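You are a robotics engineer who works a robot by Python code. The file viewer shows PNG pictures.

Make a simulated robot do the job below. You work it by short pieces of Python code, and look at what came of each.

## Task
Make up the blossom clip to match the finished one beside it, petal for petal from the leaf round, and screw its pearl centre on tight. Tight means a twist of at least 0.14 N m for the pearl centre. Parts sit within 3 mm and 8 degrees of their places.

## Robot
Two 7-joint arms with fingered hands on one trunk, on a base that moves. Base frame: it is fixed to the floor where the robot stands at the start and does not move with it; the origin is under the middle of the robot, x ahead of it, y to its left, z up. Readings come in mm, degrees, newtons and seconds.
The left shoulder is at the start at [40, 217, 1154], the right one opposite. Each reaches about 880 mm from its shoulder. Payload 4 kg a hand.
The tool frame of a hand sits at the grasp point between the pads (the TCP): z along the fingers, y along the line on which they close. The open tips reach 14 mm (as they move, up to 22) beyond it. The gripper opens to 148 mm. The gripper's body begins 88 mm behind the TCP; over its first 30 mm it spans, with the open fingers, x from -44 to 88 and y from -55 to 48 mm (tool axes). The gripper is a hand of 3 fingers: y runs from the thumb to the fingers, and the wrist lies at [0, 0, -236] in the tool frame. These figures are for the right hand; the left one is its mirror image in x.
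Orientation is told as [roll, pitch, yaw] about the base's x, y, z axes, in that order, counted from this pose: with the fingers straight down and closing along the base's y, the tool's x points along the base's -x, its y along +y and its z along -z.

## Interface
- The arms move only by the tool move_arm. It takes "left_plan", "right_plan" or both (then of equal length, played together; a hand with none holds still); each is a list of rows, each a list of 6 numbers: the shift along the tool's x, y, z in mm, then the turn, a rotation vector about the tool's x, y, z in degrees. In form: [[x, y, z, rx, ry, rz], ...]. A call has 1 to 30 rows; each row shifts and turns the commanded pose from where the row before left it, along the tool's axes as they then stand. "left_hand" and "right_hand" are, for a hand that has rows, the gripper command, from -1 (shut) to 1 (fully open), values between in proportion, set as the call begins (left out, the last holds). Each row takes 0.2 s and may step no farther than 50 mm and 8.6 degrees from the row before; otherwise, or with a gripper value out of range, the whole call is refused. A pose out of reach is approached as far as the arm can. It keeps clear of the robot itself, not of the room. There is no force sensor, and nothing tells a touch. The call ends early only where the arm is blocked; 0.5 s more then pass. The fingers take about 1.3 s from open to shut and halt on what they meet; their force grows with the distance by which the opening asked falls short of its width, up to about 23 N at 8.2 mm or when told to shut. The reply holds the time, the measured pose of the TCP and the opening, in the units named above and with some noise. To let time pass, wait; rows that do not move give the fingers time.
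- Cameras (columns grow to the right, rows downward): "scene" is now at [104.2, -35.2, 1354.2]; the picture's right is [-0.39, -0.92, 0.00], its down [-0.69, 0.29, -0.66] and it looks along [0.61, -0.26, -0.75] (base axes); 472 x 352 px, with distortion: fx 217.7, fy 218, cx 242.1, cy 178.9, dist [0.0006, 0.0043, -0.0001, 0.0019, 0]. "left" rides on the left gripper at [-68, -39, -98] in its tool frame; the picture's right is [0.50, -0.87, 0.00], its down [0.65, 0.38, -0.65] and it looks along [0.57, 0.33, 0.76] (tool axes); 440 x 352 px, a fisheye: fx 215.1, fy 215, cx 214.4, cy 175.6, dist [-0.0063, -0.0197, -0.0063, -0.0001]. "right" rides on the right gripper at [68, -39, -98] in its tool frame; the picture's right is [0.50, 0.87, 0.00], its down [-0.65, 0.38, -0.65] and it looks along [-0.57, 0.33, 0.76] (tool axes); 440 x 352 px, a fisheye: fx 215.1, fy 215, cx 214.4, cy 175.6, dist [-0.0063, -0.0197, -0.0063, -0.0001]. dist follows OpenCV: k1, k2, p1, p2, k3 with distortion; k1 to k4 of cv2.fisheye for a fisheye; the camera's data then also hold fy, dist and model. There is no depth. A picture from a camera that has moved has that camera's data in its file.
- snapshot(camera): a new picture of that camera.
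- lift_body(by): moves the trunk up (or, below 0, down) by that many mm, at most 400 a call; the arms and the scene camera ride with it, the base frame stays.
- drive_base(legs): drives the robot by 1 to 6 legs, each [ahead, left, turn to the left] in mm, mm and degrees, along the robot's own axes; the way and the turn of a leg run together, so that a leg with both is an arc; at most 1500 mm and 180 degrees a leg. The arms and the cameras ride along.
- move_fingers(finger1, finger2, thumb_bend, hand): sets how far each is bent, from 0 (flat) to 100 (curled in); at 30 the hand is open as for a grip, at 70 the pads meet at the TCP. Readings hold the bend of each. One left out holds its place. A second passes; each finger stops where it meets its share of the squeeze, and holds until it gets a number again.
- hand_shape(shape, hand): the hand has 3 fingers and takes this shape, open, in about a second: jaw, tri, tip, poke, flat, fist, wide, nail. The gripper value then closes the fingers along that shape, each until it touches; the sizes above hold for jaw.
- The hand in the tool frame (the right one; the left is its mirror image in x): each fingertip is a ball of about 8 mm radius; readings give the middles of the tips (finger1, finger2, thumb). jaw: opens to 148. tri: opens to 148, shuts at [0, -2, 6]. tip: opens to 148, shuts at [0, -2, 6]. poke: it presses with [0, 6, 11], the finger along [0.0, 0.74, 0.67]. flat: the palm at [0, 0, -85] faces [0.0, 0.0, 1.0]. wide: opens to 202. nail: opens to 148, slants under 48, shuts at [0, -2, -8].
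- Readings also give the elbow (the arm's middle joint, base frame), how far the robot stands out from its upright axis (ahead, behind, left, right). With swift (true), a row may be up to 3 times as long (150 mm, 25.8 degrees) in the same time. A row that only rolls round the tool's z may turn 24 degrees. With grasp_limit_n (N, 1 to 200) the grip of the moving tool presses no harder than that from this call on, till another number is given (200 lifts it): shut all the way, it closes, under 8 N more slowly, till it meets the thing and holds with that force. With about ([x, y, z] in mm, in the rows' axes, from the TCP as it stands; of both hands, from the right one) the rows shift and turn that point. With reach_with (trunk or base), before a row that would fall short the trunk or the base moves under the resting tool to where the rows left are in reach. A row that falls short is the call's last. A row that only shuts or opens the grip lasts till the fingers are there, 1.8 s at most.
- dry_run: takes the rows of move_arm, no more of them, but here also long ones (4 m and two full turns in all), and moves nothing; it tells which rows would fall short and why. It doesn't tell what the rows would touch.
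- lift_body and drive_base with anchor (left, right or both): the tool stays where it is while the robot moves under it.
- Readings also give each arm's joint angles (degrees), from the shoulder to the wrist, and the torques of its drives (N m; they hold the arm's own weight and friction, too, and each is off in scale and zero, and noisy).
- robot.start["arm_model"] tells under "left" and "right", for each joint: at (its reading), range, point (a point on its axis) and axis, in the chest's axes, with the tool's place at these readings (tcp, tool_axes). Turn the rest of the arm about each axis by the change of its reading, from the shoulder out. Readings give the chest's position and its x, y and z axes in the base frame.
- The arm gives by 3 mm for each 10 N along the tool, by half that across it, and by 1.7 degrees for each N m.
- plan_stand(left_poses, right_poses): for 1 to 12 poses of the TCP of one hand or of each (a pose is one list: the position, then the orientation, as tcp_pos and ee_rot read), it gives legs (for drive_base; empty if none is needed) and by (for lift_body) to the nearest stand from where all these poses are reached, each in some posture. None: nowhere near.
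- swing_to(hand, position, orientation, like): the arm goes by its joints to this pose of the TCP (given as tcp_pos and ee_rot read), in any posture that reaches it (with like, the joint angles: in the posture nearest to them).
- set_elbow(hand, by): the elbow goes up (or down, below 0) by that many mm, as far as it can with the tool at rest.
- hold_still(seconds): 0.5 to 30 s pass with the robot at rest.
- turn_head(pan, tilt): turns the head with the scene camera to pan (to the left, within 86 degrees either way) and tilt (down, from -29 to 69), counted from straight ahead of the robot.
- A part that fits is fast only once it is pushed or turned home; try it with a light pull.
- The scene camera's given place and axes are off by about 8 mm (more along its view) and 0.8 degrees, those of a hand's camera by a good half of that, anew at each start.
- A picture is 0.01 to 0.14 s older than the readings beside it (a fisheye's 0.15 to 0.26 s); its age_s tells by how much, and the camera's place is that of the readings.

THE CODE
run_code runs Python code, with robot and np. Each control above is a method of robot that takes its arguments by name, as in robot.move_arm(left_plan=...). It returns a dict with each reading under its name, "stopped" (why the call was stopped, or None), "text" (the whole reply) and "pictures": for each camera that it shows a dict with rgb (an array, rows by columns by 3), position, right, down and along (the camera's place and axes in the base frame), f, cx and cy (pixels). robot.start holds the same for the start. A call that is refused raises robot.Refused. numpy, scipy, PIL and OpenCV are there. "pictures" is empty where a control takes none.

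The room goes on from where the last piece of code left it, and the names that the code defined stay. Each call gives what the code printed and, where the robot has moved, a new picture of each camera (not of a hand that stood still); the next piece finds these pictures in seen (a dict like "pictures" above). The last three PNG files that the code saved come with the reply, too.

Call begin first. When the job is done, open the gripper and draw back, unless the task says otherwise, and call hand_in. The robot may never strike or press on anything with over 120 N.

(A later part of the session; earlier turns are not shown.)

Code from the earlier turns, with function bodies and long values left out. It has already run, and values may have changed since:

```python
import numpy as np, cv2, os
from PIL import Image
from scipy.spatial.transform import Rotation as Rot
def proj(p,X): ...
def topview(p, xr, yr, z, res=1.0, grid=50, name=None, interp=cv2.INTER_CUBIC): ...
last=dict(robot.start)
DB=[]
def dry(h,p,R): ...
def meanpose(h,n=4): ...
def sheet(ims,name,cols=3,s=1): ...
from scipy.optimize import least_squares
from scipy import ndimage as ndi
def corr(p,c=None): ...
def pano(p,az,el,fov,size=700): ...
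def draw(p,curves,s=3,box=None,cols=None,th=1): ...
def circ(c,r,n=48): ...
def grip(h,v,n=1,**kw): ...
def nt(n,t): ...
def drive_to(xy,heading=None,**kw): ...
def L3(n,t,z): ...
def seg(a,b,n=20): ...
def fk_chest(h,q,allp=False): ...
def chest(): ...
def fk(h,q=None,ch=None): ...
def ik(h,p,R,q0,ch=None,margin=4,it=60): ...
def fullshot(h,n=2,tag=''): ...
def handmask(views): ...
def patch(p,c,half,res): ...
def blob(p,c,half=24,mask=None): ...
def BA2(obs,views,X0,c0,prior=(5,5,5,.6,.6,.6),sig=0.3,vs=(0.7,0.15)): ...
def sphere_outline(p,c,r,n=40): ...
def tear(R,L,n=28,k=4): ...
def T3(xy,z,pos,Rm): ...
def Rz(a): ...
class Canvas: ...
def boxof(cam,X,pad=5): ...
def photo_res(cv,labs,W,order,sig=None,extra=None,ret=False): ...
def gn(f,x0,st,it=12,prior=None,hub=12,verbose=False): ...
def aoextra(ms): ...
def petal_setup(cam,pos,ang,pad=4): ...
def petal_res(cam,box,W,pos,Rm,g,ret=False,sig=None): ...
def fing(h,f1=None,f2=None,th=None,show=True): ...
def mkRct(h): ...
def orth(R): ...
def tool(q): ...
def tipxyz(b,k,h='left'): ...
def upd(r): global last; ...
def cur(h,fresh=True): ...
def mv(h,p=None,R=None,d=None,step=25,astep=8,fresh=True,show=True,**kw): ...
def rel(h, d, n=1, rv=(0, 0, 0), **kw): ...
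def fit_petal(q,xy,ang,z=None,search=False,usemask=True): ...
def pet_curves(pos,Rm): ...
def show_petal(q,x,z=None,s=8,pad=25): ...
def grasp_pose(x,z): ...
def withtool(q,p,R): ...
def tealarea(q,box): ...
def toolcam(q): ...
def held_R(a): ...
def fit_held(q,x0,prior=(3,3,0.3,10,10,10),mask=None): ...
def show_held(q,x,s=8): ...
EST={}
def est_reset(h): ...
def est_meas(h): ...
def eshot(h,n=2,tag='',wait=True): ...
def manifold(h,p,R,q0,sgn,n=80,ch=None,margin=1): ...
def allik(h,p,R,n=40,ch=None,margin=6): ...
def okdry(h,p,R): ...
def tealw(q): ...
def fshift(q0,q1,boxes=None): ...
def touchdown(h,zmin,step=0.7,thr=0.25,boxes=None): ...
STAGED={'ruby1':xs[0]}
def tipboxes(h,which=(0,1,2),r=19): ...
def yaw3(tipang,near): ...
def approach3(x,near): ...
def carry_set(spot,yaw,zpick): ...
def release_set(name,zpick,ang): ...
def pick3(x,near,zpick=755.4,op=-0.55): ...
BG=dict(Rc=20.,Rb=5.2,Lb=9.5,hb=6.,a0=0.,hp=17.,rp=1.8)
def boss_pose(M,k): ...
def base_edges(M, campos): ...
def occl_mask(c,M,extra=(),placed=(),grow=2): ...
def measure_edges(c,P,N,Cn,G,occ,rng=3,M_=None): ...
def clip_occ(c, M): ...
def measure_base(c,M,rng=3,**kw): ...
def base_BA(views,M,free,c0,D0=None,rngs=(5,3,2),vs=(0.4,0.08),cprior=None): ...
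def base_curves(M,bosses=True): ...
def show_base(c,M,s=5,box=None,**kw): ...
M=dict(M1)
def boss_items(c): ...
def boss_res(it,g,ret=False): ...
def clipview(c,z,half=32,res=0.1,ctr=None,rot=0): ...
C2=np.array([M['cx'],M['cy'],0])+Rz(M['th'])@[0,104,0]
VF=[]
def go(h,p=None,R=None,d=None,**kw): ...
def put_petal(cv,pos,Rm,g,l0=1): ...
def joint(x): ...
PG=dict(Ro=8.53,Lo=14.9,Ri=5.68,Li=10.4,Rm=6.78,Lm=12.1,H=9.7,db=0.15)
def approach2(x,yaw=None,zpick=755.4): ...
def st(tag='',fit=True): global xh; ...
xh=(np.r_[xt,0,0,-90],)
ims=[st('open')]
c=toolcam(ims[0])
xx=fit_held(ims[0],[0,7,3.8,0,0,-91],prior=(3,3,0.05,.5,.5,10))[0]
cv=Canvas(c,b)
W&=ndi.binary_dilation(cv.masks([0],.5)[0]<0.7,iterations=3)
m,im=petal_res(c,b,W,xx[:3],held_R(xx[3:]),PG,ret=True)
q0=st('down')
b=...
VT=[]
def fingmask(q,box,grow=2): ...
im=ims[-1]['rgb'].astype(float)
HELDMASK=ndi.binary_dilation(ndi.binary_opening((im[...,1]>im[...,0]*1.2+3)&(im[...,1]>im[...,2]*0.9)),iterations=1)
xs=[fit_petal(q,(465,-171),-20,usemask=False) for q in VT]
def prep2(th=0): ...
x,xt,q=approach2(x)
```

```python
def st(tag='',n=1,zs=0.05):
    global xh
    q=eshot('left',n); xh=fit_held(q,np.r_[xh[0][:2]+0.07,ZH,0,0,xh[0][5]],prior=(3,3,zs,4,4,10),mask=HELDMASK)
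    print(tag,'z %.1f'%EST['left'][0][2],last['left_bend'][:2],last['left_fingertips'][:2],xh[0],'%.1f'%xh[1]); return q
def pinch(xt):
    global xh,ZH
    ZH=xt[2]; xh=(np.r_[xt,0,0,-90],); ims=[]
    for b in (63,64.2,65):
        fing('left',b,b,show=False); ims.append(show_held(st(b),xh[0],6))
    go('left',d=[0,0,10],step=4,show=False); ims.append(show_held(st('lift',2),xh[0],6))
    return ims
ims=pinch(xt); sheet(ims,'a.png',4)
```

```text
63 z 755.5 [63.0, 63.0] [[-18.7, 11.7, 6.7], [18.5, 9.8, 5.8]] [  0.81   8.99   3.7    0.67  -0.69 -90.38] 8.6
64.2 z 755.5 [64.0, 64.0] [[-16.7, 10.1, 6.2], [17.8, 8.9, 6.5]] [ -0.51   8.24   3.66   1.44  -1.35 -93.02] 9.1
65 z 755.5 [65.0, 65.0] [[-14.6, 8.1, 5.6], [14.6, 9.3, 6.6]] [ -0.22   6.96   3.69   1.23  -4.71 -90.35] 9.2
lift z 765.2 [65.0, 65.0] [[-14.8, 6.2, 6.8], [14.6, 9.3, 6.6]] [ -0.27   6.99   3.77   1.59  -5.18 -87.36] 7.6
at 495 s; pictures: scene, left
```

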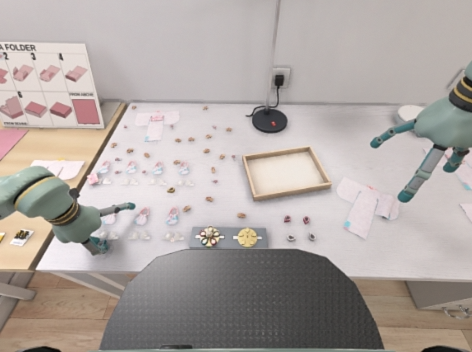

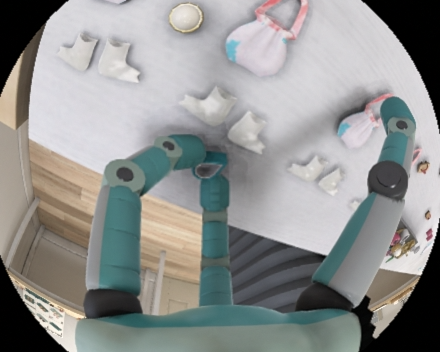

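View /workdir/runs/start0/a.png

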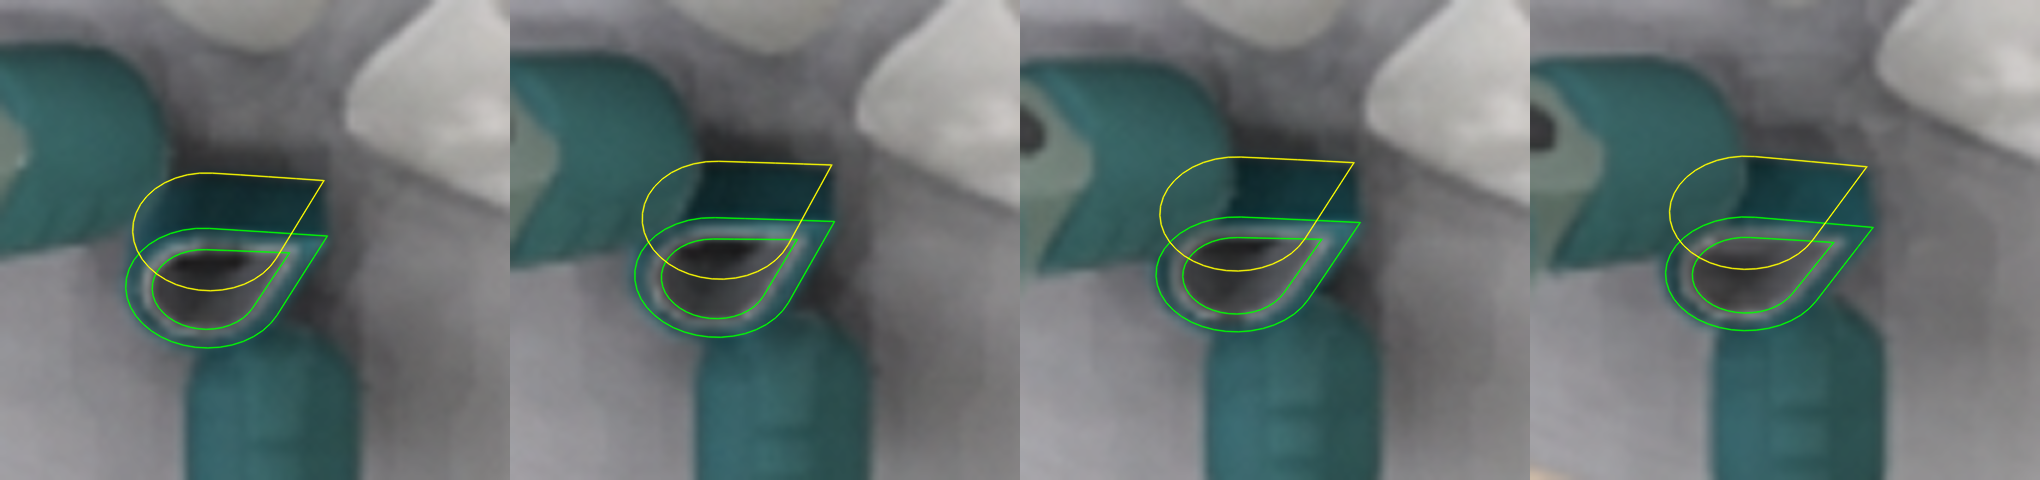

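```python
PLACED=[]
def petal_world(p,R,x):
    Rm=R@held_R(x[3:]); top=p+R@x[:3]; return top,top-Rm[:,2]*PG['H'],Rm
def loc_base(q,xp=None,M0=None,zs=0.4):
    # shift of the camera against the clip model, and the clip's turn
    c0=corr(q); M0=M0 or M; d=np.zeros(4); extra=[]
    p,R=tool(q)
    if xp is not None:
        top,bot,Rm=petal_world(p,R,xp); o=tear(PG['Ro'],PG['Lo']); X0=np.r_[T3(o,0,top,Rm),T3(o,-PG['H'],top,Rm)]
    for rng in (4,2,1.5):
        c=dict(c0,position=c0['position']+d[:3]); Mx=dict(M0,th=M0['th']+d[3])
        if xp is not None: extra=[X0+d[:3]]
        m,n,ok,G=measure_base(c,Mx,rng,extra=extra,placed=PLACED); ok2=ok&(G<3)
        def f(x,ok=ok2):
            P=base_edges(dict(M0,th=M0['th']+x[3]),c['position'])[0]
            return np.r_[((proj(dict(c0,position=c0['position']+x[:3]),P[ok])-m[ok])*n[ok]).sum(1)/0.3,x/[2,2,zs/2,0.7]]
        s=least_squares(f,d,loss='soft_l1'); d=s.x
    sd=np.sqrt(np.diag(np.linalg.inv(s.jac.T@s.jac))); rp=f(d,ok&(G==3))[:-4]*0.3
    return d,sd,np.bincount(G[ok],minlength=4),np.median(np.abs(s.fun[:-4]))*0.3,(np.median(np.abs(rp)) if len(rp) else -1)
def relpose(k,q=None,n=2,show=True):
    if q is None: q=st('hold',n)
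    d,sd,cnt,r,rp=loc_base(q,xh[0]); p,R=tool(q)
    top,bot,Rm=petal_world(p+d[:3],R,xh[0]); Mx=dict(M,th=M['th']+d[3]); bp,a=boss_pose(Mx,k)
    e=bot-(bp+[0,0,BG['hb']]); ang=(np.degrees(np.arctan2(Rm[1,0],Rm[0,0]))-a+180)%360-180
    print('  base d',d,'sd',sd,cnt,'res %.2f pad %.2f'%(r,rp),'| err',e,'ang %.1f'%ang,'tilt',np.degrees(Rm[:2,2]))
    c=corr(q); c['position']=c['position']+d[:3]
    cs=pet_curves(top,Rm); bc=base_curves(Mx)
    im=draw(c,cs+bc,6,boxof(c,circ([M['cx'],M['cy'],M['zd']+4],36),0),cols=[(0,255,0),(0,255,0),(255,255,0)]+[(255,0,0)]*7)
    raw=draw(c,[],6,boxof(c,circ([M['cx'],M['cy'],M['zd']+4],36),0))
    return e,ang,Rm,np.concatenate([raw,im],1)
def target(k,x,h,tiltgain=0.):
    bp,a=boss_pose(M,k); R=Rz(a)@held_R([x[3]*tiltgain,x[4]*tiltgain,x[5]]).T
    top,bot,Rm=petal_world(np.zeros(3),R,x)
    return bp+[0,0,BG['hb']+h]-bot,R
go('left',d=[0,0,70])
p,R=target(2,xh[0],50); go('left',p,R)
p,R=target(2,xh[0],14); go('left',p,R,step=12)
p,R=target(2,xh[0],4); go('left',p,R,step=5)
e,ang,Rm,im=relpose(2); Image.fromarray(im).save('a.png')
```

```text
go left [ 473.55 -172.43  834.52] [ 0.16 -0.18 73.56] j [81.7, 79.1, -97.4, 129.0, -129.9, 94.6, -7.8]
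go left [ 568.78 -547.5   830.54] [-0.01 -0.09 69.41] j [77.8, 12.1, -94.2, 121.4, -139.7, 110.3, 39.1]
go left [ 567.18 -547.16  792.62] [-0.06 -0.06 69.35] j [74.0, 12.2, -97.6, 119.4, -143.5, 107.3, 39.4]
go left [ 568.11 -547.85  783.62] [-0.01 -0.06 69.36] j [73.2, 12.1, -98.2, 118.5, -144.1, 106.5, 39.2]
hold z 783.6 [65.0, 65.0] [[-14.8, 6.2, 6.8], [14.6, 9.3, 6.6]] [ -0.44   6.91   3.72   2.9    0.03 -85.08] 8.9
  base d [-0.22  0.02 -0.06  0.02] sd [0.05 0.06 0.13 0.12] [50 31  0 29] res 0.13 pad 0.22 | err [-0.05 -0.85  4.09] ang -2.4 tilt [-2.73  1.  ]
at 503 s; pictures: scene, left, a.png
```

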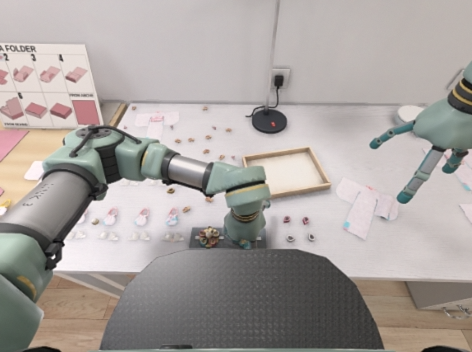

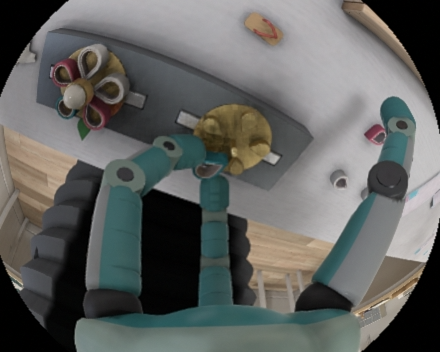

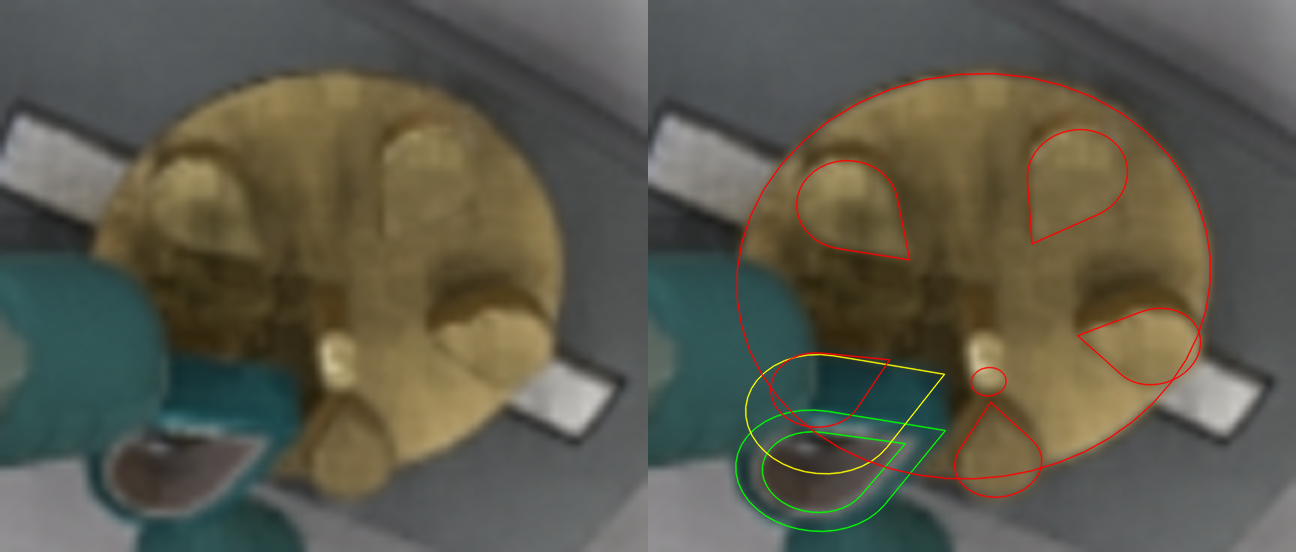

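```python
qn=DB[-1]; ql=DB[-2]; print(ql['tag'],qn['id'])
CW=np.array([[1,1,1],[1,-1,0],[1,1,-2]])/np.array([[3**.5],[2**.5],[6**.5]])*np.array([[0.7],[1.6],[1.6]])
def held_res(c,b,W,x,ret=False):
    cv=Canvas(c,b); put_petal(cv,x[:3],held_R(x[3:]),PG)
    # split the background and the rim into sectors, so that each gets its own colour
    v,u=np.mgrid[0:cv.h,0:cv.w]; uc,vc=proj(c,np.array([0,4,8.]))-b[:2]; a=np.arctan2(v-vc,u-uc)
    def extra(ms):
        e=aoextra(ms)
        for k in (2,3,4,5,6): e+=[ms[0]*np.cos(k*a),ms[0]*np.sin(k*a)]
        for k in (2,3): e+=[ms[2]*np.cos(k*a),ms[2]*np.sin(k*a),ms[3]*np.cos(k*a),ms[3]*np.sin(k*a)]
        return e
    r=photo_res(cv,[0,1,2,3,4,5],W,[1,2,1,1,2,1],extra=extra,ret=ret)
    return r if ret else (r.reshape(-1,3)@CW.T).ravel()
def fit_held(q,x0,prior=(3,3,0.05,4,4,10),mask=None,ret=False):
    c=toolcam(q); x=np.array(x0,float); o=tear(PG['Ro'],PG['Lo']); mask=HELDMASK if mask is None else mask
    for k in range(2):
        X=np.r_[T3(o,0,x[:3],held_R(x[3:])),T3(o,-PG['H'],x[:3],held_R(x[3:]))]
        b=boxof(c,X,7); cv=Canvas(c,b); cv.put(1,X,True)
        W=ndi.binary_dilation(cv.masks([1],0.5)[0]>0.3,iterations=2)&~mask[b[1]:b[3],b[0]:b[2]]
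        x,r,sd=gn(lambda x:held_res(c,b,W,x),x,[.2,.2,.3,2,2,1.5],prior=(np.array(x0,float),prior),hub=8)
    if ret:
        m,im=held_res(c,b,W,x,True); return np.clip(np.concatenate([im,m*W[...,None],128+3*(im-m)*W[...,None]],0),0,255).astype(np.uint8)
    return x,r,sd
ims=[]
for q in DB[-5:]:
    x0=[-0.3,7.5,ZH,0,0,-89]; x,r,sd=fit_held(q,x0); print(x,r,sd,'bottom',x[:3]-held_R(x[3:])[:,2]*PG['H']); ims.append(fit_held(q,x,ret=True))
sheet(ims,'a.png',5,7)
```

```text
170
[  0.85   9.09   3.68   0.99  -0.5  -90.68] 3.363732142277 [0.03 0.03 0.03 0.33 0.3  0.34] bottom [ 0.76  8.92 13.38]
[ -0.51   8.49   3.69  -1.19  -0.93 -89.75] 3.283704624957517 [0.03 0.03 0.03 0.33 0.28 0.35] bottom [-0.66  8.69 13.39]
[ -0.38   7.09   3.65   0.59  -2.7  -88.68] 3.924960856160568 [0.04 0.03 0.04 0.39 0.35 0.45] bottom [-0.84  6.99 13.34]
[ -0.51   7.04   3.67  -0.29  -3.69 -83.4 ] 3.453680772658631 [0.04 0.03 0.03 0.41 0.42 0.48] bottom [-1.13  7.09 13.35]
[ -0.63   6.94   3.68   1.05  -2.67 -80.94] 4.350136582539722 [0.05 0.04 0.04 0.49 0.51 0.57] bottom [-1.08  6.77 13.37]
at 503 s; pictures: a.png
```

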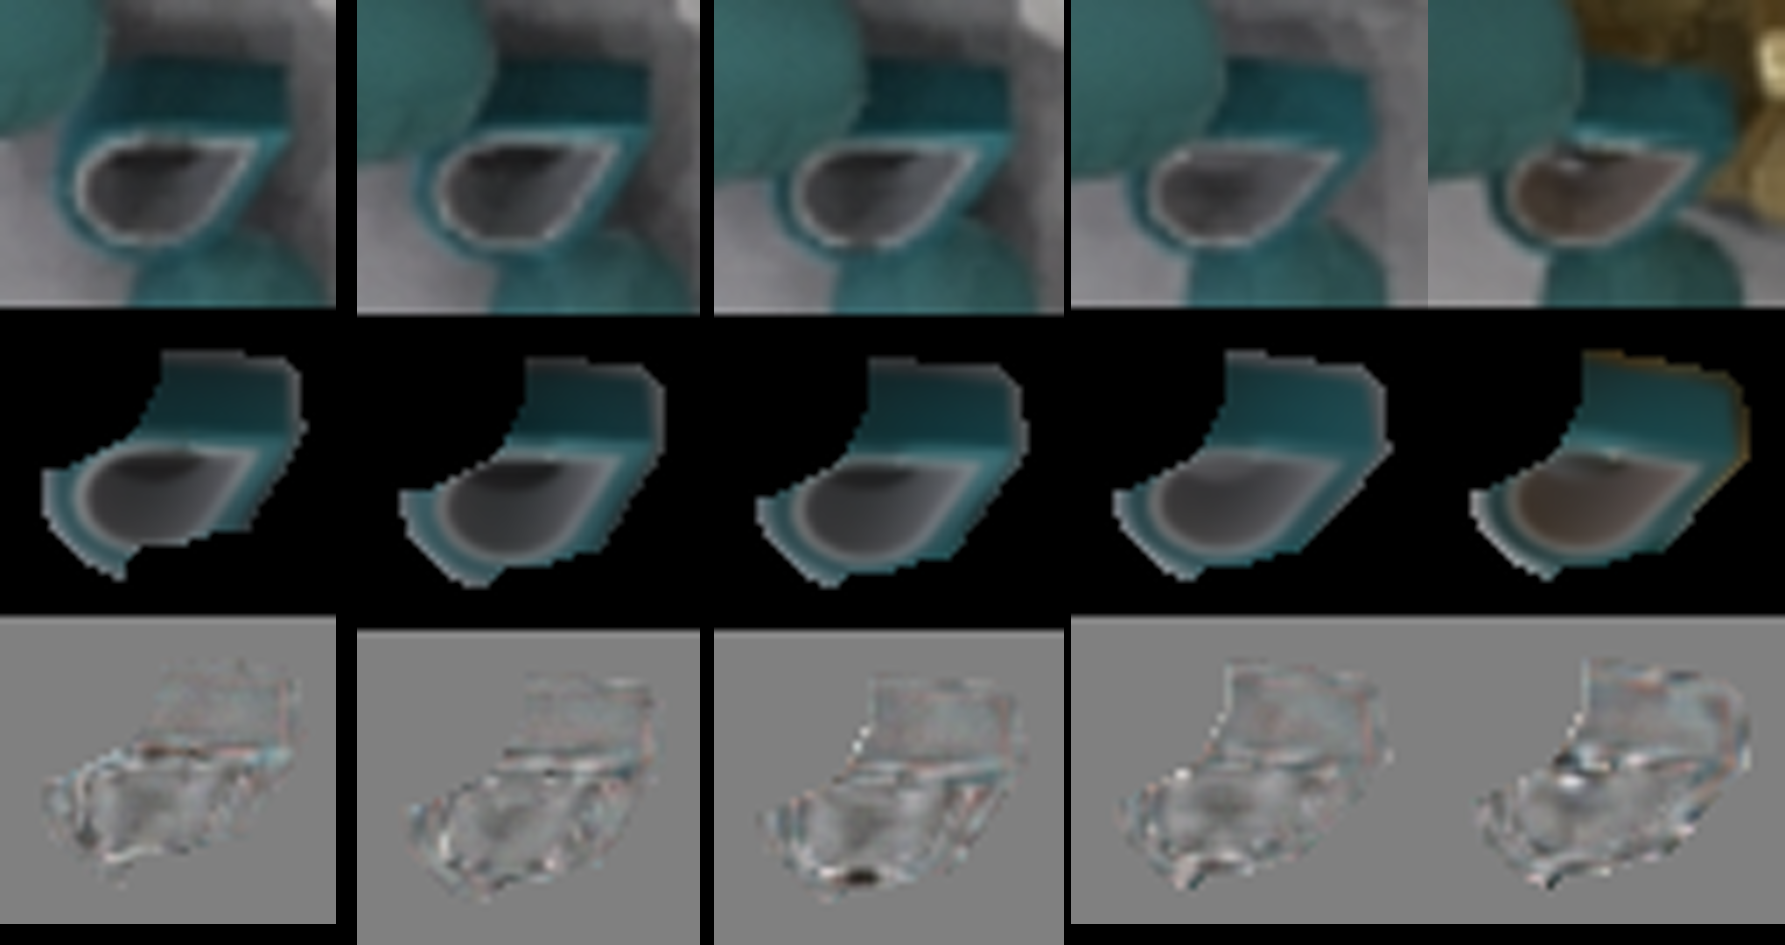

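```python
def st(tag='',n=1,zs=0.05):
    global xh
    q=eshot('left',n); xh=fit_held(q,np.r_[xh[0][:2]+0.07,ZH,0.7*xh[0][3:5],xh[0][5]],prior=(3,3,zs,4,4,10))
    print(tag,'z %.1f'%EST['left'][0][2],last['left_fingertips'][:2],xh[0],'%.1f'%xh[1]); return q
def nudge(e,ang=0,tilt=(0,0),h=None):
    # turn about the petal's bottom, and shift by -e
    p,R,_=EST['left']; top,bot,Rm=petal_world(p,R,xh[0])
    dR=Rot.from_rotvec([tilt[1],-tilt[0],-ang],degrees=True).as_matrix()
    d=-np.array(e,float); d[2]=0 if h is None else h-e[2]
    go('left',bot+dR@(p-bot)+d,dR@R,step=2,astep=3,show=False,check=False)
xh=(np.array([-0.63,6.94,ZH,1,-2.7,-81]),)
e,ang,Rm,im=relpose(2,n=3)
nudge(e,ang,np.degrees(Rm[:2,2])*0.8,h=2.5)
e,ang,Rm,im=relpose(2,n=3)
nudge(e,ang*0.7,h=1.5)
e,ang,Rm,im=relpose(2,n=3)
Image.fromarray(im).save('a.png')
```

```text
hold z 783.6 [[-14.8, 6.2, 6.8], [14.6, 9.3, 6.6]] [ -0.6    7.     3.68   1.58  -3.11 -81.64] 4.4
  base d [-0.16  0.1   0.02 -0.02] sd [0.05 0.07 0.13 0.12] [50 31  0 29] res 0.13 pad 0.26 | err [-0.04 -0.03  4.22] ang -5.8 tilt [-2.6  -2.41]
hold z 782.0 [[-14.8, 6.2, 6.8], [14.6, 9.3, 6.6]] [ -0.6    6.97   3.69   1.2   -3.33 -81.32] 3.7
  base d [ 0.22  0.09 -0.36 -0.04] sd [0.06 0.09 0.16 0.11] [48 31  0 27] res 0.10 pad 0.22 | err [0.51 0.17 2.33] ang -0.1 tilt [ 0.01 -0.89]
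hold z 781.0 [[-14.8, 6.2, 6.8], [14.6, 9.3, 6.6]] [ -0.56   6.92   3.68   2.39  -4.07 -80.54] 4.0
  base d [ 0.04  0.06 -0.76  0.06] sd [0.06 0.09 0.17 0.13] [49 30  0 27] res 0.13 pad 0.19 | err [ 0.08 -0.09  1.01] ang -1.0 tilt [-1.29 -1.23]
at 506 s; pictures: scene, left, a.png
```

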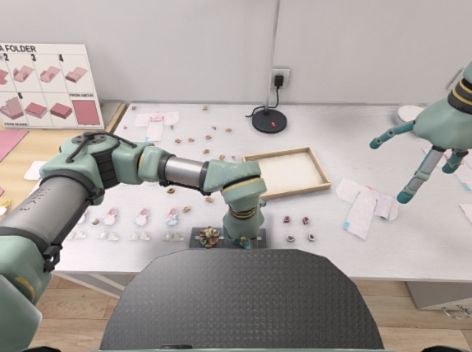

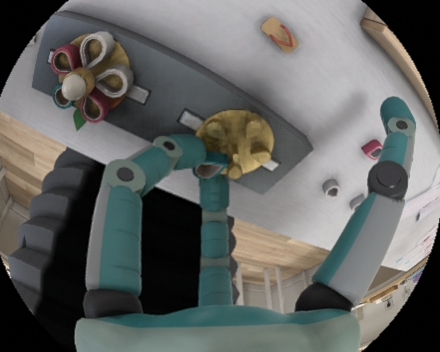

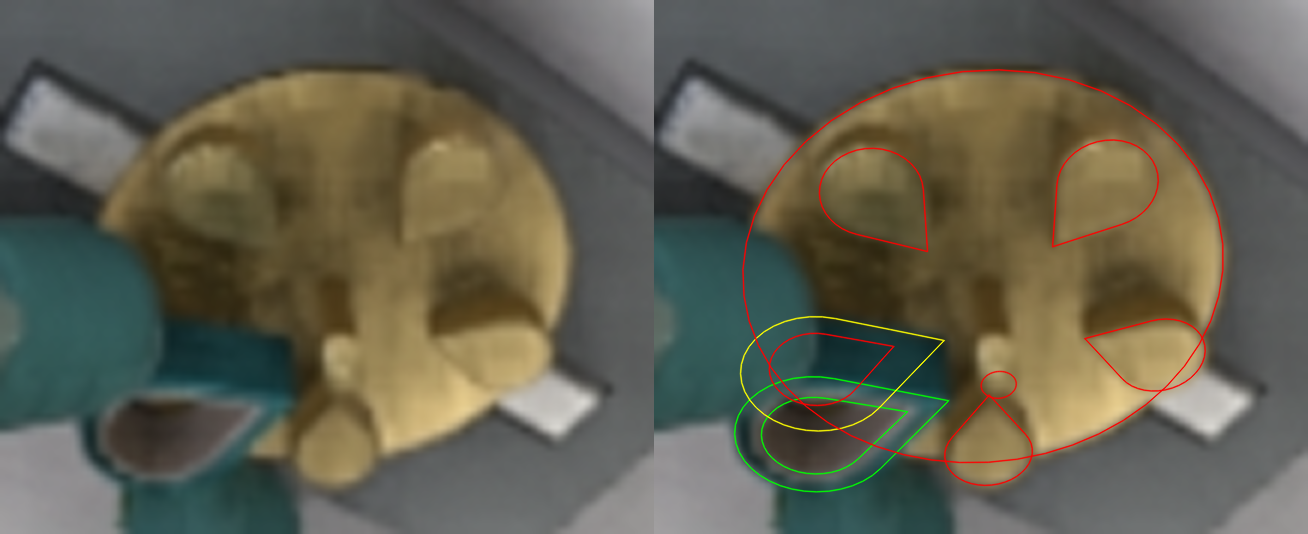

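```python
def fshift2(q0,q1):
    # shift of the finger links (knuckle markings), away from the petal and the background
    out=[]
    for (x0,y0,x1,y1) in [(158,140,178,157),(207,205,225,222)]:
        a=q0['rgb'].astype(np.float32); b=q1['rgb'].astype(np.float32)
        fa=cv2.GaussianBlur((a[...,1]-a[...,0])/(a[...,1]+a[...,0]+1),(0,0),1); fb=cv2.GaussianBlur((b[...,1]-b[...,0])/(b[...,1]+b[...,0]+1),(0,0),1)
        gy,gx=np.gradient((fa+fb)/2); s=np.s_[y0:y1,x0:x1]
        A=np.c_[gx[s].ravel(),gy[s].ravel(),np.ones(gx[s].size),fa[s].ravel()]
        out+=list(np.linalg.lstsq(A,(fa-fb)[s].ravel(),rcond=None)[0][:2])
    return np.array(out)[[0,1,3]]
def descend(k,depth,step=0.7,thr=0.35,q0=None,servo=True):
    q0=q0 or DB[-1]; log=[]
    while True:
        go('left',d=[0,0,-step],show=False)
        e,ang,Rm,im=relpose(k,n=2); s=fshift2(q0,DB[-1]); print('    shift',s,last['left_joint torques'])
        if np.abs(s).max()>thr: return False,e,im
        if e[2]<depth: return True,e,im
        if servo and e[2]>0.2 and np.hypot(*e[:2])>0.25: nudge(e*0.8)
qref=DB[-1]
ok,e,im=descend(2,-4.2); print(ok); Image.fromarray(im).save('a.png')
```

```text
hold z 780.5 [[-14.8, 6.2, 6.8], [14.6, 9.3, 6.6]] [ -0.55   6.91   3.7    2.37  -4.47 -80.4 ] 3.8
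  base d [ 0.05  0.06 -0.26  0.06] sd [0.06 0.09 0.16 0.14] [49 30  0 27] res 0.15 pad 0.24 | err [ 0.14 -0.13  0.91] ang -1.2 tilt [-1.38 -1.6 ]
    shift [ 0.14  0.15 -0.01] [11.71, -2.53, 8.35, 0.11, -0.07, 0.09, -0.19]
hold z 779.7 [[-14.8, 6.2, 6.8], [14.6, 9.3, 6.6]] [ -0.17   7.08   3.69   2.7   -5.71 -80.23] 4.0
  base d [-0.1   0.37 -0.24  0.18] sd [0.06 0.09 0.15 0.14] [49 29  0 27] res 0.13 pad 0.21 | err [-0.04  0.07  0.25] ang -1.5 tilt [-1.98 -2.76]
    shift [0.08 0.04 0.01] [12.22, -3.04, 8.44, -0.43, -0.03, -0.01, -0.12]
hold z 779.1 [[-14.6, 7.3, 4.7], [14.6, 9.3, 6.6]] [ -0.47   6.83   3.68   4.2   -3.   -80.87] 3.5
  base d [ 0.07  0.44 -0.96  0.29] sd [0.06 0.1  0.16 0.12] [48 31  0 27] res 0.14 pad 0.27 | err [ 0.52  0.05 -1.15] ang -0.9 tilt [-2.8  0.2]
    shift [ 0.23 -0.06  0.01] [11.72, -2.63, 8.6, 0.42, 0.03, 0.02, -0.2]
hold z 778.2 [[-14.6, 7.3, 4.7], [14.6, 9.3, 6.6]] [ -0.49   6.82   3.66   4.48  -3.33 -81.28] 3.6
  base d [ 0.01  0.4  -0.07  0.24] sd [0.05 0.08 0.13 0.13] [48 31  0 27] res 0.15 pad 0.30 | err [ 0.5  -0.02 -1.17] ang -0.4 tilt [-3.16  0.01]
    shift [ 0.35  0.02 -0.  ] [12.07, -3.24, 8.76, 0.08, 0.02, 0.05, -0.21]
False
at 510 s; pictures: scene, a.png
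```

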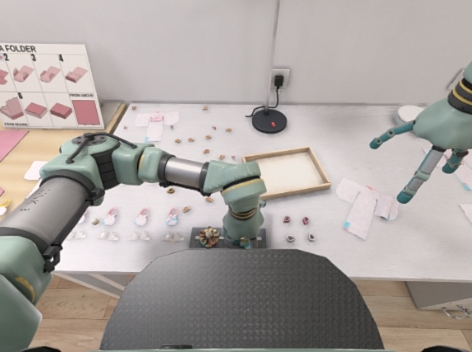

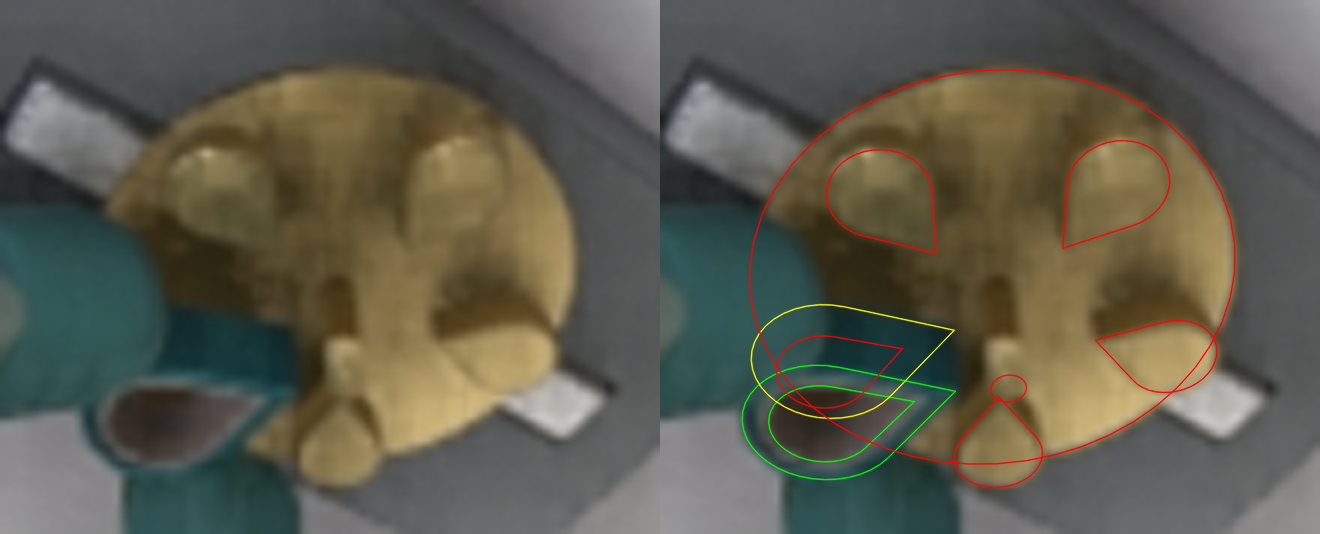

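```python
ok,e,im=descend(2,-2.6,thr=0.7,q0=qref); print(ok); Image.fromarray(im).save('a.png')
```

```text
hold z 777.3 [[-14.6, 7.3, 4.7], [14.6, 9.3, 6.6]] [ -0.44   6.83   3.68   4.57  -3.09 -80.11] 3.6
  base d [ 0.07  0.69 -0.32  0.28] sd [0.06 0.09 0.15 0.13] [47 29  0 27] res 0.15 pad 0.33 | err [ 0.47  0.15 -2.26] ang -1.7 tilt [-3.18  0.23]
    shift [ 0.38  0.06 -0.05] [11.61, -2.57, 8.88, 0.12, -0.03, 0.01, -0.14]
hold z 776.6 [[-14.6, 7.3, 4.7], [14.6, 9.3, 6.6]] [ -0.46   6.82   3.67   4.68  -2.43 -80.6 ] 3.7
  base d [0.04 0.83 0.15 0.22] sd [0.05 0.08 0.14 0.13] [46 29  0 27] res 0.12 pad 0.36 | err [ 0.38  0.15 -2.49] ang -1.1 tilt [-3.12  0.89]
    shift [ 0.18 -0.13 -0.06] [11.63, -2.37, 8.6, -0.36, 0.0, 0.15, -0.17]
hold z 776.0 [[-14.6, 7.3, 4.7], [14.6, 9.3, 6.6]] [ -0.48   6.84   3.67   4.54  -3.39 -79.3 ] 3.9
  base d [-0.13  1.   -0.34  0.29] sd [0.06 0.09 0.15 0.14] [47 27  0 27] res 0.14 pad 0.32 | err [ 0.31  0.66 -3.64] ang -2.5 tilt [-3.18 -0.11]
    shift [ 0.29 -0.01 -0.02] [11.88, -3.07, 8.23, 0.15, -0.03, 0.08, -0.1]
True
at 513 s; pictures: scene, a.png
```

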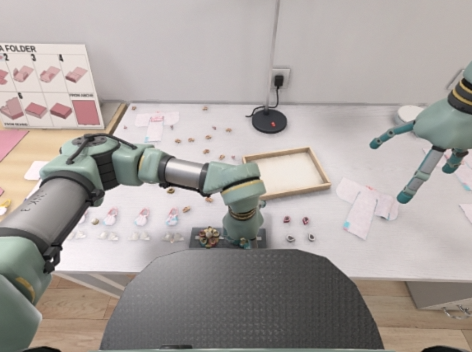

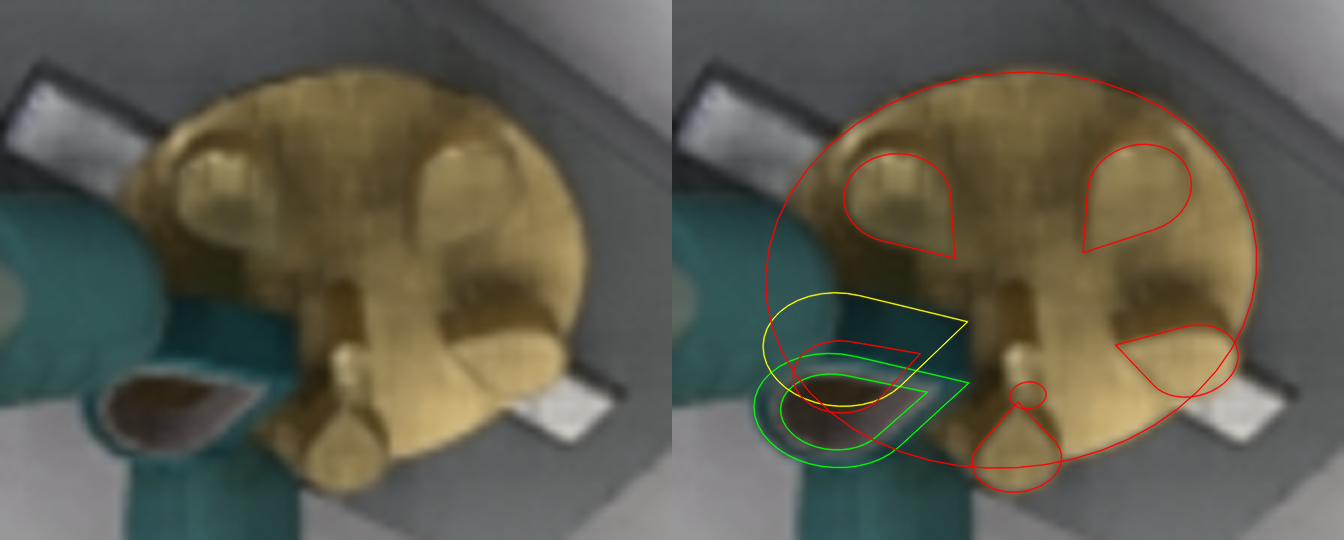

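```python
ok,e,im=descend(2,-5.6,thr=0.6,q0=DB[-1],step=0.6); print(ok); Image.fromarray(im).save('a.png')
```

```text
hold z 775.5 [[-14.3, 9.5, 6.1], [16.5, 8.4, 3.9]] [ -0.37   7.14   3.67   3.09  -2.57 -85.79] 3.4
  base d [0.63 0.44 0.   0.26] sd [0.06 0.08 0.13 0.14] [48 28  0 26] res 0.19 pad 0.40 | err [ 0.45  0.14 -3.75] ang 4.1 tilt [-1.59  0.28]
    shift [-2.19  0.83  2.64] [11.02, -3.75, 7.45, 1.22, 0.28, 0.25, -0.1]
False
at 514 s; pictures: scene, a.png
```

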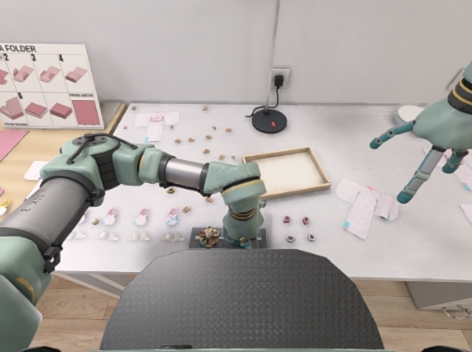

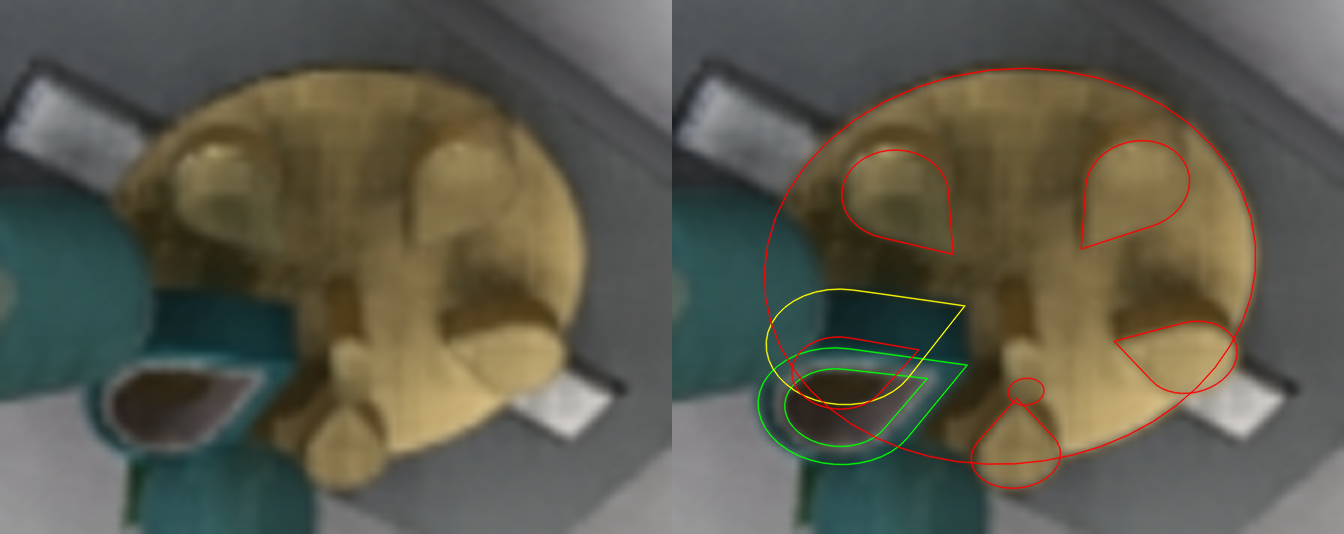

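```python
for b in (63.5,61):
    fing('left',b,b,show=False); st(b)
go('left',d=[0,0,20],step=4)
def fit_seated(q,k,free=True,M0=None):
    d,sd,cnt,r,rp=loc_base(q); c=corr(q); c['position']=c['position']+d[:3]; Mx=dict(M,th=M['th']+d[3]); bp,a=boss_pose(Mx,k)
    return c,bp,a,d
def seated_fit(qs,k):
    its=[]
    for q in qs:
        c,bp,a,d=fit_seated(q,k); b,W=petal_setup(c,bp+[0,0,10.3],a,pad=2); W=W&~fingmask(q,b,2); its.append((c,bp,a,b,W)); print('  d',d)
    def f(x,ret=False):
        out=[]
        for c,bp,a,b,W in its:
            Rm=Rot.from_euler('xy',x[3:5],degrees=True).as_matrix()@Rz(a+x[5]); cv=Canvas(c,b); put_petal(cv,bp+x[:3],Rm,PG)
            hm=(cv.L==4)|(cv.L==5); cv.L[hm]=4; cv.put(5,T3(tear(BG['Rb'],BG['Lb']),BG['hb'],bp,Rz(a)),clip=hm)
            v,u=np.mgrid[0:cv.h,0:cv.w]; an=np.arctan2(v-cv.h/2,u-cv.w/2)
            ex=lambda ms:aoextra(ms)+[ms[0]*g(j*an) for j in (2,3,4,5,6) for g in (np.cos,np.sin)]+[ms[l]*g(j*an) for l in (2,3) for j in (2,3) for g in (np.cos,np.sin)]
            r=photo_res(cv,[0,1,2,3,4,5],W,[1,2,1,1,1,1],extra=ex,ret=ret)
            out.append(np.clip(np.concatenate([r[1],r[0]*W[...,None]],0),0,255).astype(np.uint8) if ret else (r.reshape(-1,3)@CW.T).ravel())
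        return out if ret else np.concatenate(out)
    x0=np.array([0,0,10.5,0,0,0.]); x,r,sd=gn(f,x0,[.2,.2,.3,2,2,1.5],prior=(x0,[2,2,5,4,4,10]),hub=8)
    print('petal',k,'offset/top height',x[:3],'tilt,turn',x[3:],'res %.1f'%r,sd[:3]); return x,f(x,True)
PLACED=[2]
qs=[eshot('left',2)]
go('left',[575,-550,800],[0,0,170]); qs.append(eshot('left',2))
x,ims=seated_fit(qs,2)
sheet(ims,'a.png',2,8); sheet([q['rgb'][80:200,150:280] for q in qs],'b.png',2,5)
```

```text
63.5 z 775.5 [[-17.6, 10.9, 5.8], [17.8, 10.6, 5.1]] [ -0.31   6.37   3.69   1.49  -3.91 -85.22] 3.8
61 z 775.5 [[-21.0, 11.8, 5.5], [20.4, 13.2, 6.0]] [ -0.34   6.4    3.69   1.67  -3.42 -85.32] 4.0
go left [ 568.49 -546.89  795.56] [ 1.48  2.51 75.44] j [72.5, 13.8, -94.6, 118.4, -141.4, 107.1, 42.2]
go left [ 574.81 -549.78  800.47] [  0.13   0.19 170.15] j [69.7, 12.2, -90.5, 118.6, -149.4, 116.7, 132.3]
  d [-0.08  0.54  0.   -0.01]
  d [ 0.08  0.03 -0.43 -0.23]
petal 2 offset/top height [ 0.1  -0.28 10.56] tilt,turn [ 0.21 -0.12  3.92] res 4.1 [0.02 0.02 0.04]
at 522 s; pictures: scene, left, a.png, b.png
```

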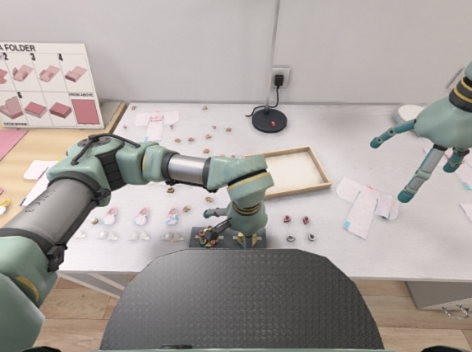

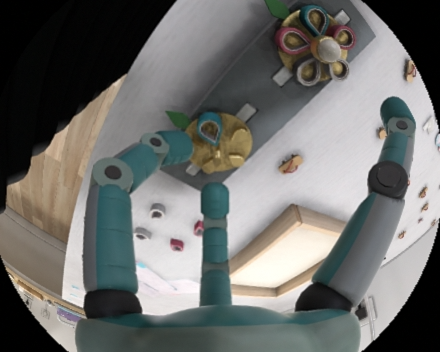

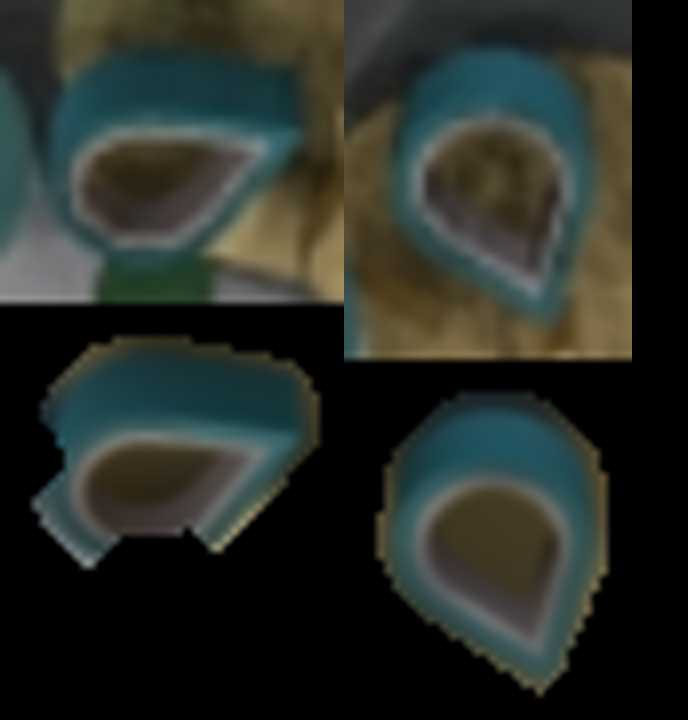

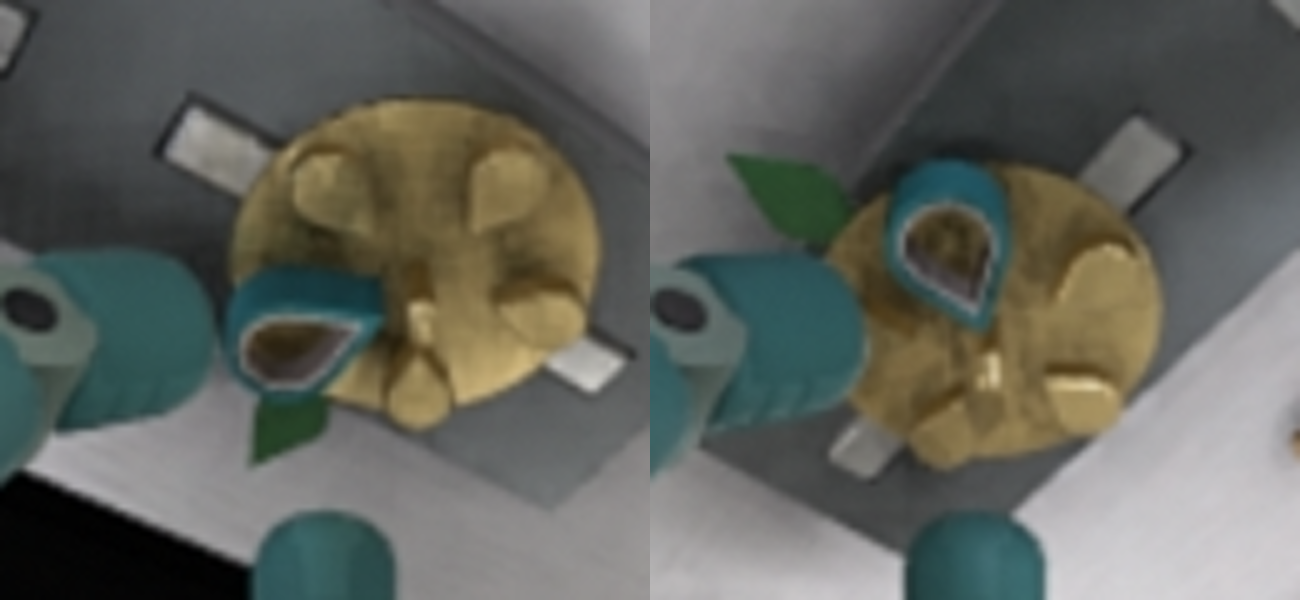

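```python
Mown=dict(M); PL=list(PLACED)
M=dict(Mown,cx=C2[0],cy=C2[1]); PLACED=[0,1,2,3,4]
try:
    FC=[]
    for q in VF[:5]:
        d=loc_base(q); print(d); c=corr(q); c['position']=c['position']+d[0][:3]; FC.append(c)
    for k,idx in [(2,(0,4)),(1,(0,1)),(0,(1,2)),(4,(2,3)),(3,(3,4))]:
        seated_fit([VF[i] for i in idx],k)
finally:
    Mfin=dict(M); M=Mown; PLACED=PL
ims=[]
c2=np.array([Mfin['cx'],Mfin['cy'],Mfin['zd']])
for c in FC[:4]:
    cs=[circ(c2+[0,0,10.5],8.2),circ(c2+[0,0,20],8.2),sphere_outline(c,c2+[0,0,21.5],7)]
    ims.append(draw(c,cs,9,boxof(c,circ(c2+[0,0,17],15),0),cols=[(255,0,0),(0,255,0),(0,0,255)]))
sheet(ims,'a.png',4)
```

```text
(array([ 0.35, -0.25,  0.09, -0.18]), array([0.06, 0.09, 0.17, 0.1 ]), array([25, 26, 12, 53]), np.float64(0.11044138853657418), np.float64(0.24899391826762396))
(array([ 0.6 , -0.42,  0.08, -0.06]), array([0.08, 0.07, 0.16, 0.11]), array([25, 25, 12, 33]), np.float64(0.08735083543362784), np.float64(0.24812387727963126))
(array([ 0.36, -0.66,  0.65, -0.19]), array([0.12, 0.07, 0.23, 0.14]), array([26, 20, 12, 37]), np.float64(0.09991152423577261), np.float64(0.3753673793527122))
(array([ 0.21, -0.88,  0.18,  0.15]), array([0.06, 0.11, 0.21, 0.11]), array([23, 27, 12, 24]), np.float64(0.13617871412146013), np.float64(0.25166441199593326))
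(array([-0.49, -0.46,  0.08, -0.2 ]), array([0.08, 0.06, 0.16, 0.09]), array([23, 31, 12, 33]), np.float64(0.12853846683939404), np.float64(0.2755442526930931))
  d [ 0.35 -0.25  0.09 -0.18]
  d [-0.49 -0.46  0.08 -0.2 ]
petal 2 offset/top height [-0.05  0.02 10.66] tilt,turn [0.56 0.7  0.62] res 6.4 [0.03 0.04 0.06]
  d [ 0.35 -0.25  0.09 -0.18]
  d [ 0.6  -0.42  0.08 -0.06]
petal 1 offset/top height [ 0.12  0.05 10.74] tilt,turn [-0.4  -0.46 -0.24] res 6.0 [0.03 0.03 0.06]
  d [ 0.6  -0.42  0.08 -0.06]
  d [ 0.36 -0.66  0.65 -0.19]
petal 0 offset/top height [ 0.05 -0.03 10.66] tilt,turn [-2.23 -1.78 -0.2 ] res 6.8 [0.04 0.03 0.09]
  d [ 0.36 -0.66  0.65 -0.19]
  d [ 0.21 -0.88  0.18  0.15]
petal 4 offset/top height [ 0.   0.  10.5] tilt,turn [0. 0. 0.] res 6.5 [0.03 0.04 0.08]
  d [ 0.21 -0.88  0.18  0.15]
  d [-0.49 -0.46  0.08 -0.2 ]
petal 3 offset/top height [-0.01  0.09 10.43] tilt,turn [-1.3  -0.45 -2.12] res 4.4 [0.03 0.03 0.08]
at 522 s; pictures: a.png
```

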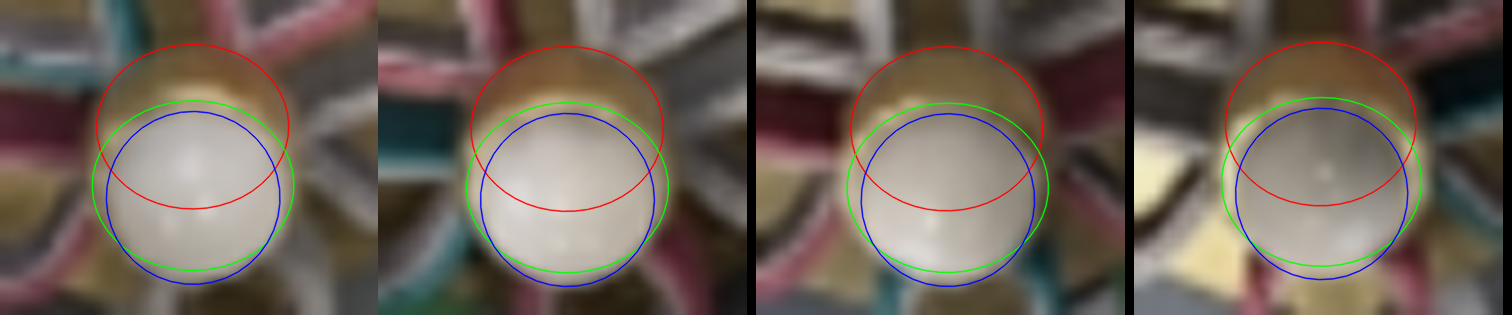

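```python
def pinch(xt,bs=(63,64.2,64.9)):
    global xh,ZH
    ZH=xt[2]; xh=(np.r_[xt,0,0,-90],); ims=[]
    for b in bs:
        fing('left',b,b,show=False); ims.append(show_held(st(b),xh[0],5))
    go('left',d=[0,0,10],step=4,show=False); ims.append(show_held(st('lift',2),xh[0],5))
    return ims
go('left',d=[0,0,30]); go('left',[620,-600,830],[0,0,20]); go('left',[670,-655,820],[0,0,-123])
prep2(0)
YG=7.2
x,xt,q=approach2(STAGED['ruby2'])
a=show_petal(q,x); Image.fromarray(a).save('b.png')
```

```text
go left [ 574.66 -550.18  830.52] [  0.14   0.25 170.09] j [72.7, 11.8, -88.1, 120.4, -146.7, 119.4, 132.4]
go left [ 620.47 -600.32  830.09] [ 0.17  0.11 19.93] j [92.3, 0.4, -107.8, 105.1, -117.3, 86.0, -4.8]
go left [ 669.64 -655.06  819.75] [  -0.08    0.   -122.96] j [98.4, -12.5, -117.8, 86.7, -99.1, 72.2, -152.7]
{'finger1': 59.5, 'finger2': 59.5} [59.0, 59.0, 0.0] [[-23.6, 14.1, 6.2], [24.3, 13.5, 5.8], [0.9, -112.1, -14.9]] 115.0
go left [ 668.29 -650.4   785.45] [   0.04   -0.18 -123.72] j [94.7, -12.4, -120.3, 85.8, -101.4, 69.2, -152.0]
[ 672.57 -654.85  147.21] 6.903871293068673
go left [ 666.27 -650.69  762.51] [   0.1     0.02 -122.85] j [92.1, -13.3, -122.0, 84.4, -103.0, 67.8, -150.2]
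[ 672.64 -654.69  147.96] 10.820193080519463
go left [ 666.23 -650.78  755.42] [   0.03    0.03 -122.26] j [91.3, -13.5, -122.5, 83.6, -103.3, 67.5, -149.8]
[ 672.59 -654.88  146.38] 16.540542253850436
in tool [-0.07  7.57  3.62]
at 540 s; pictures: scene, left, b.png
```

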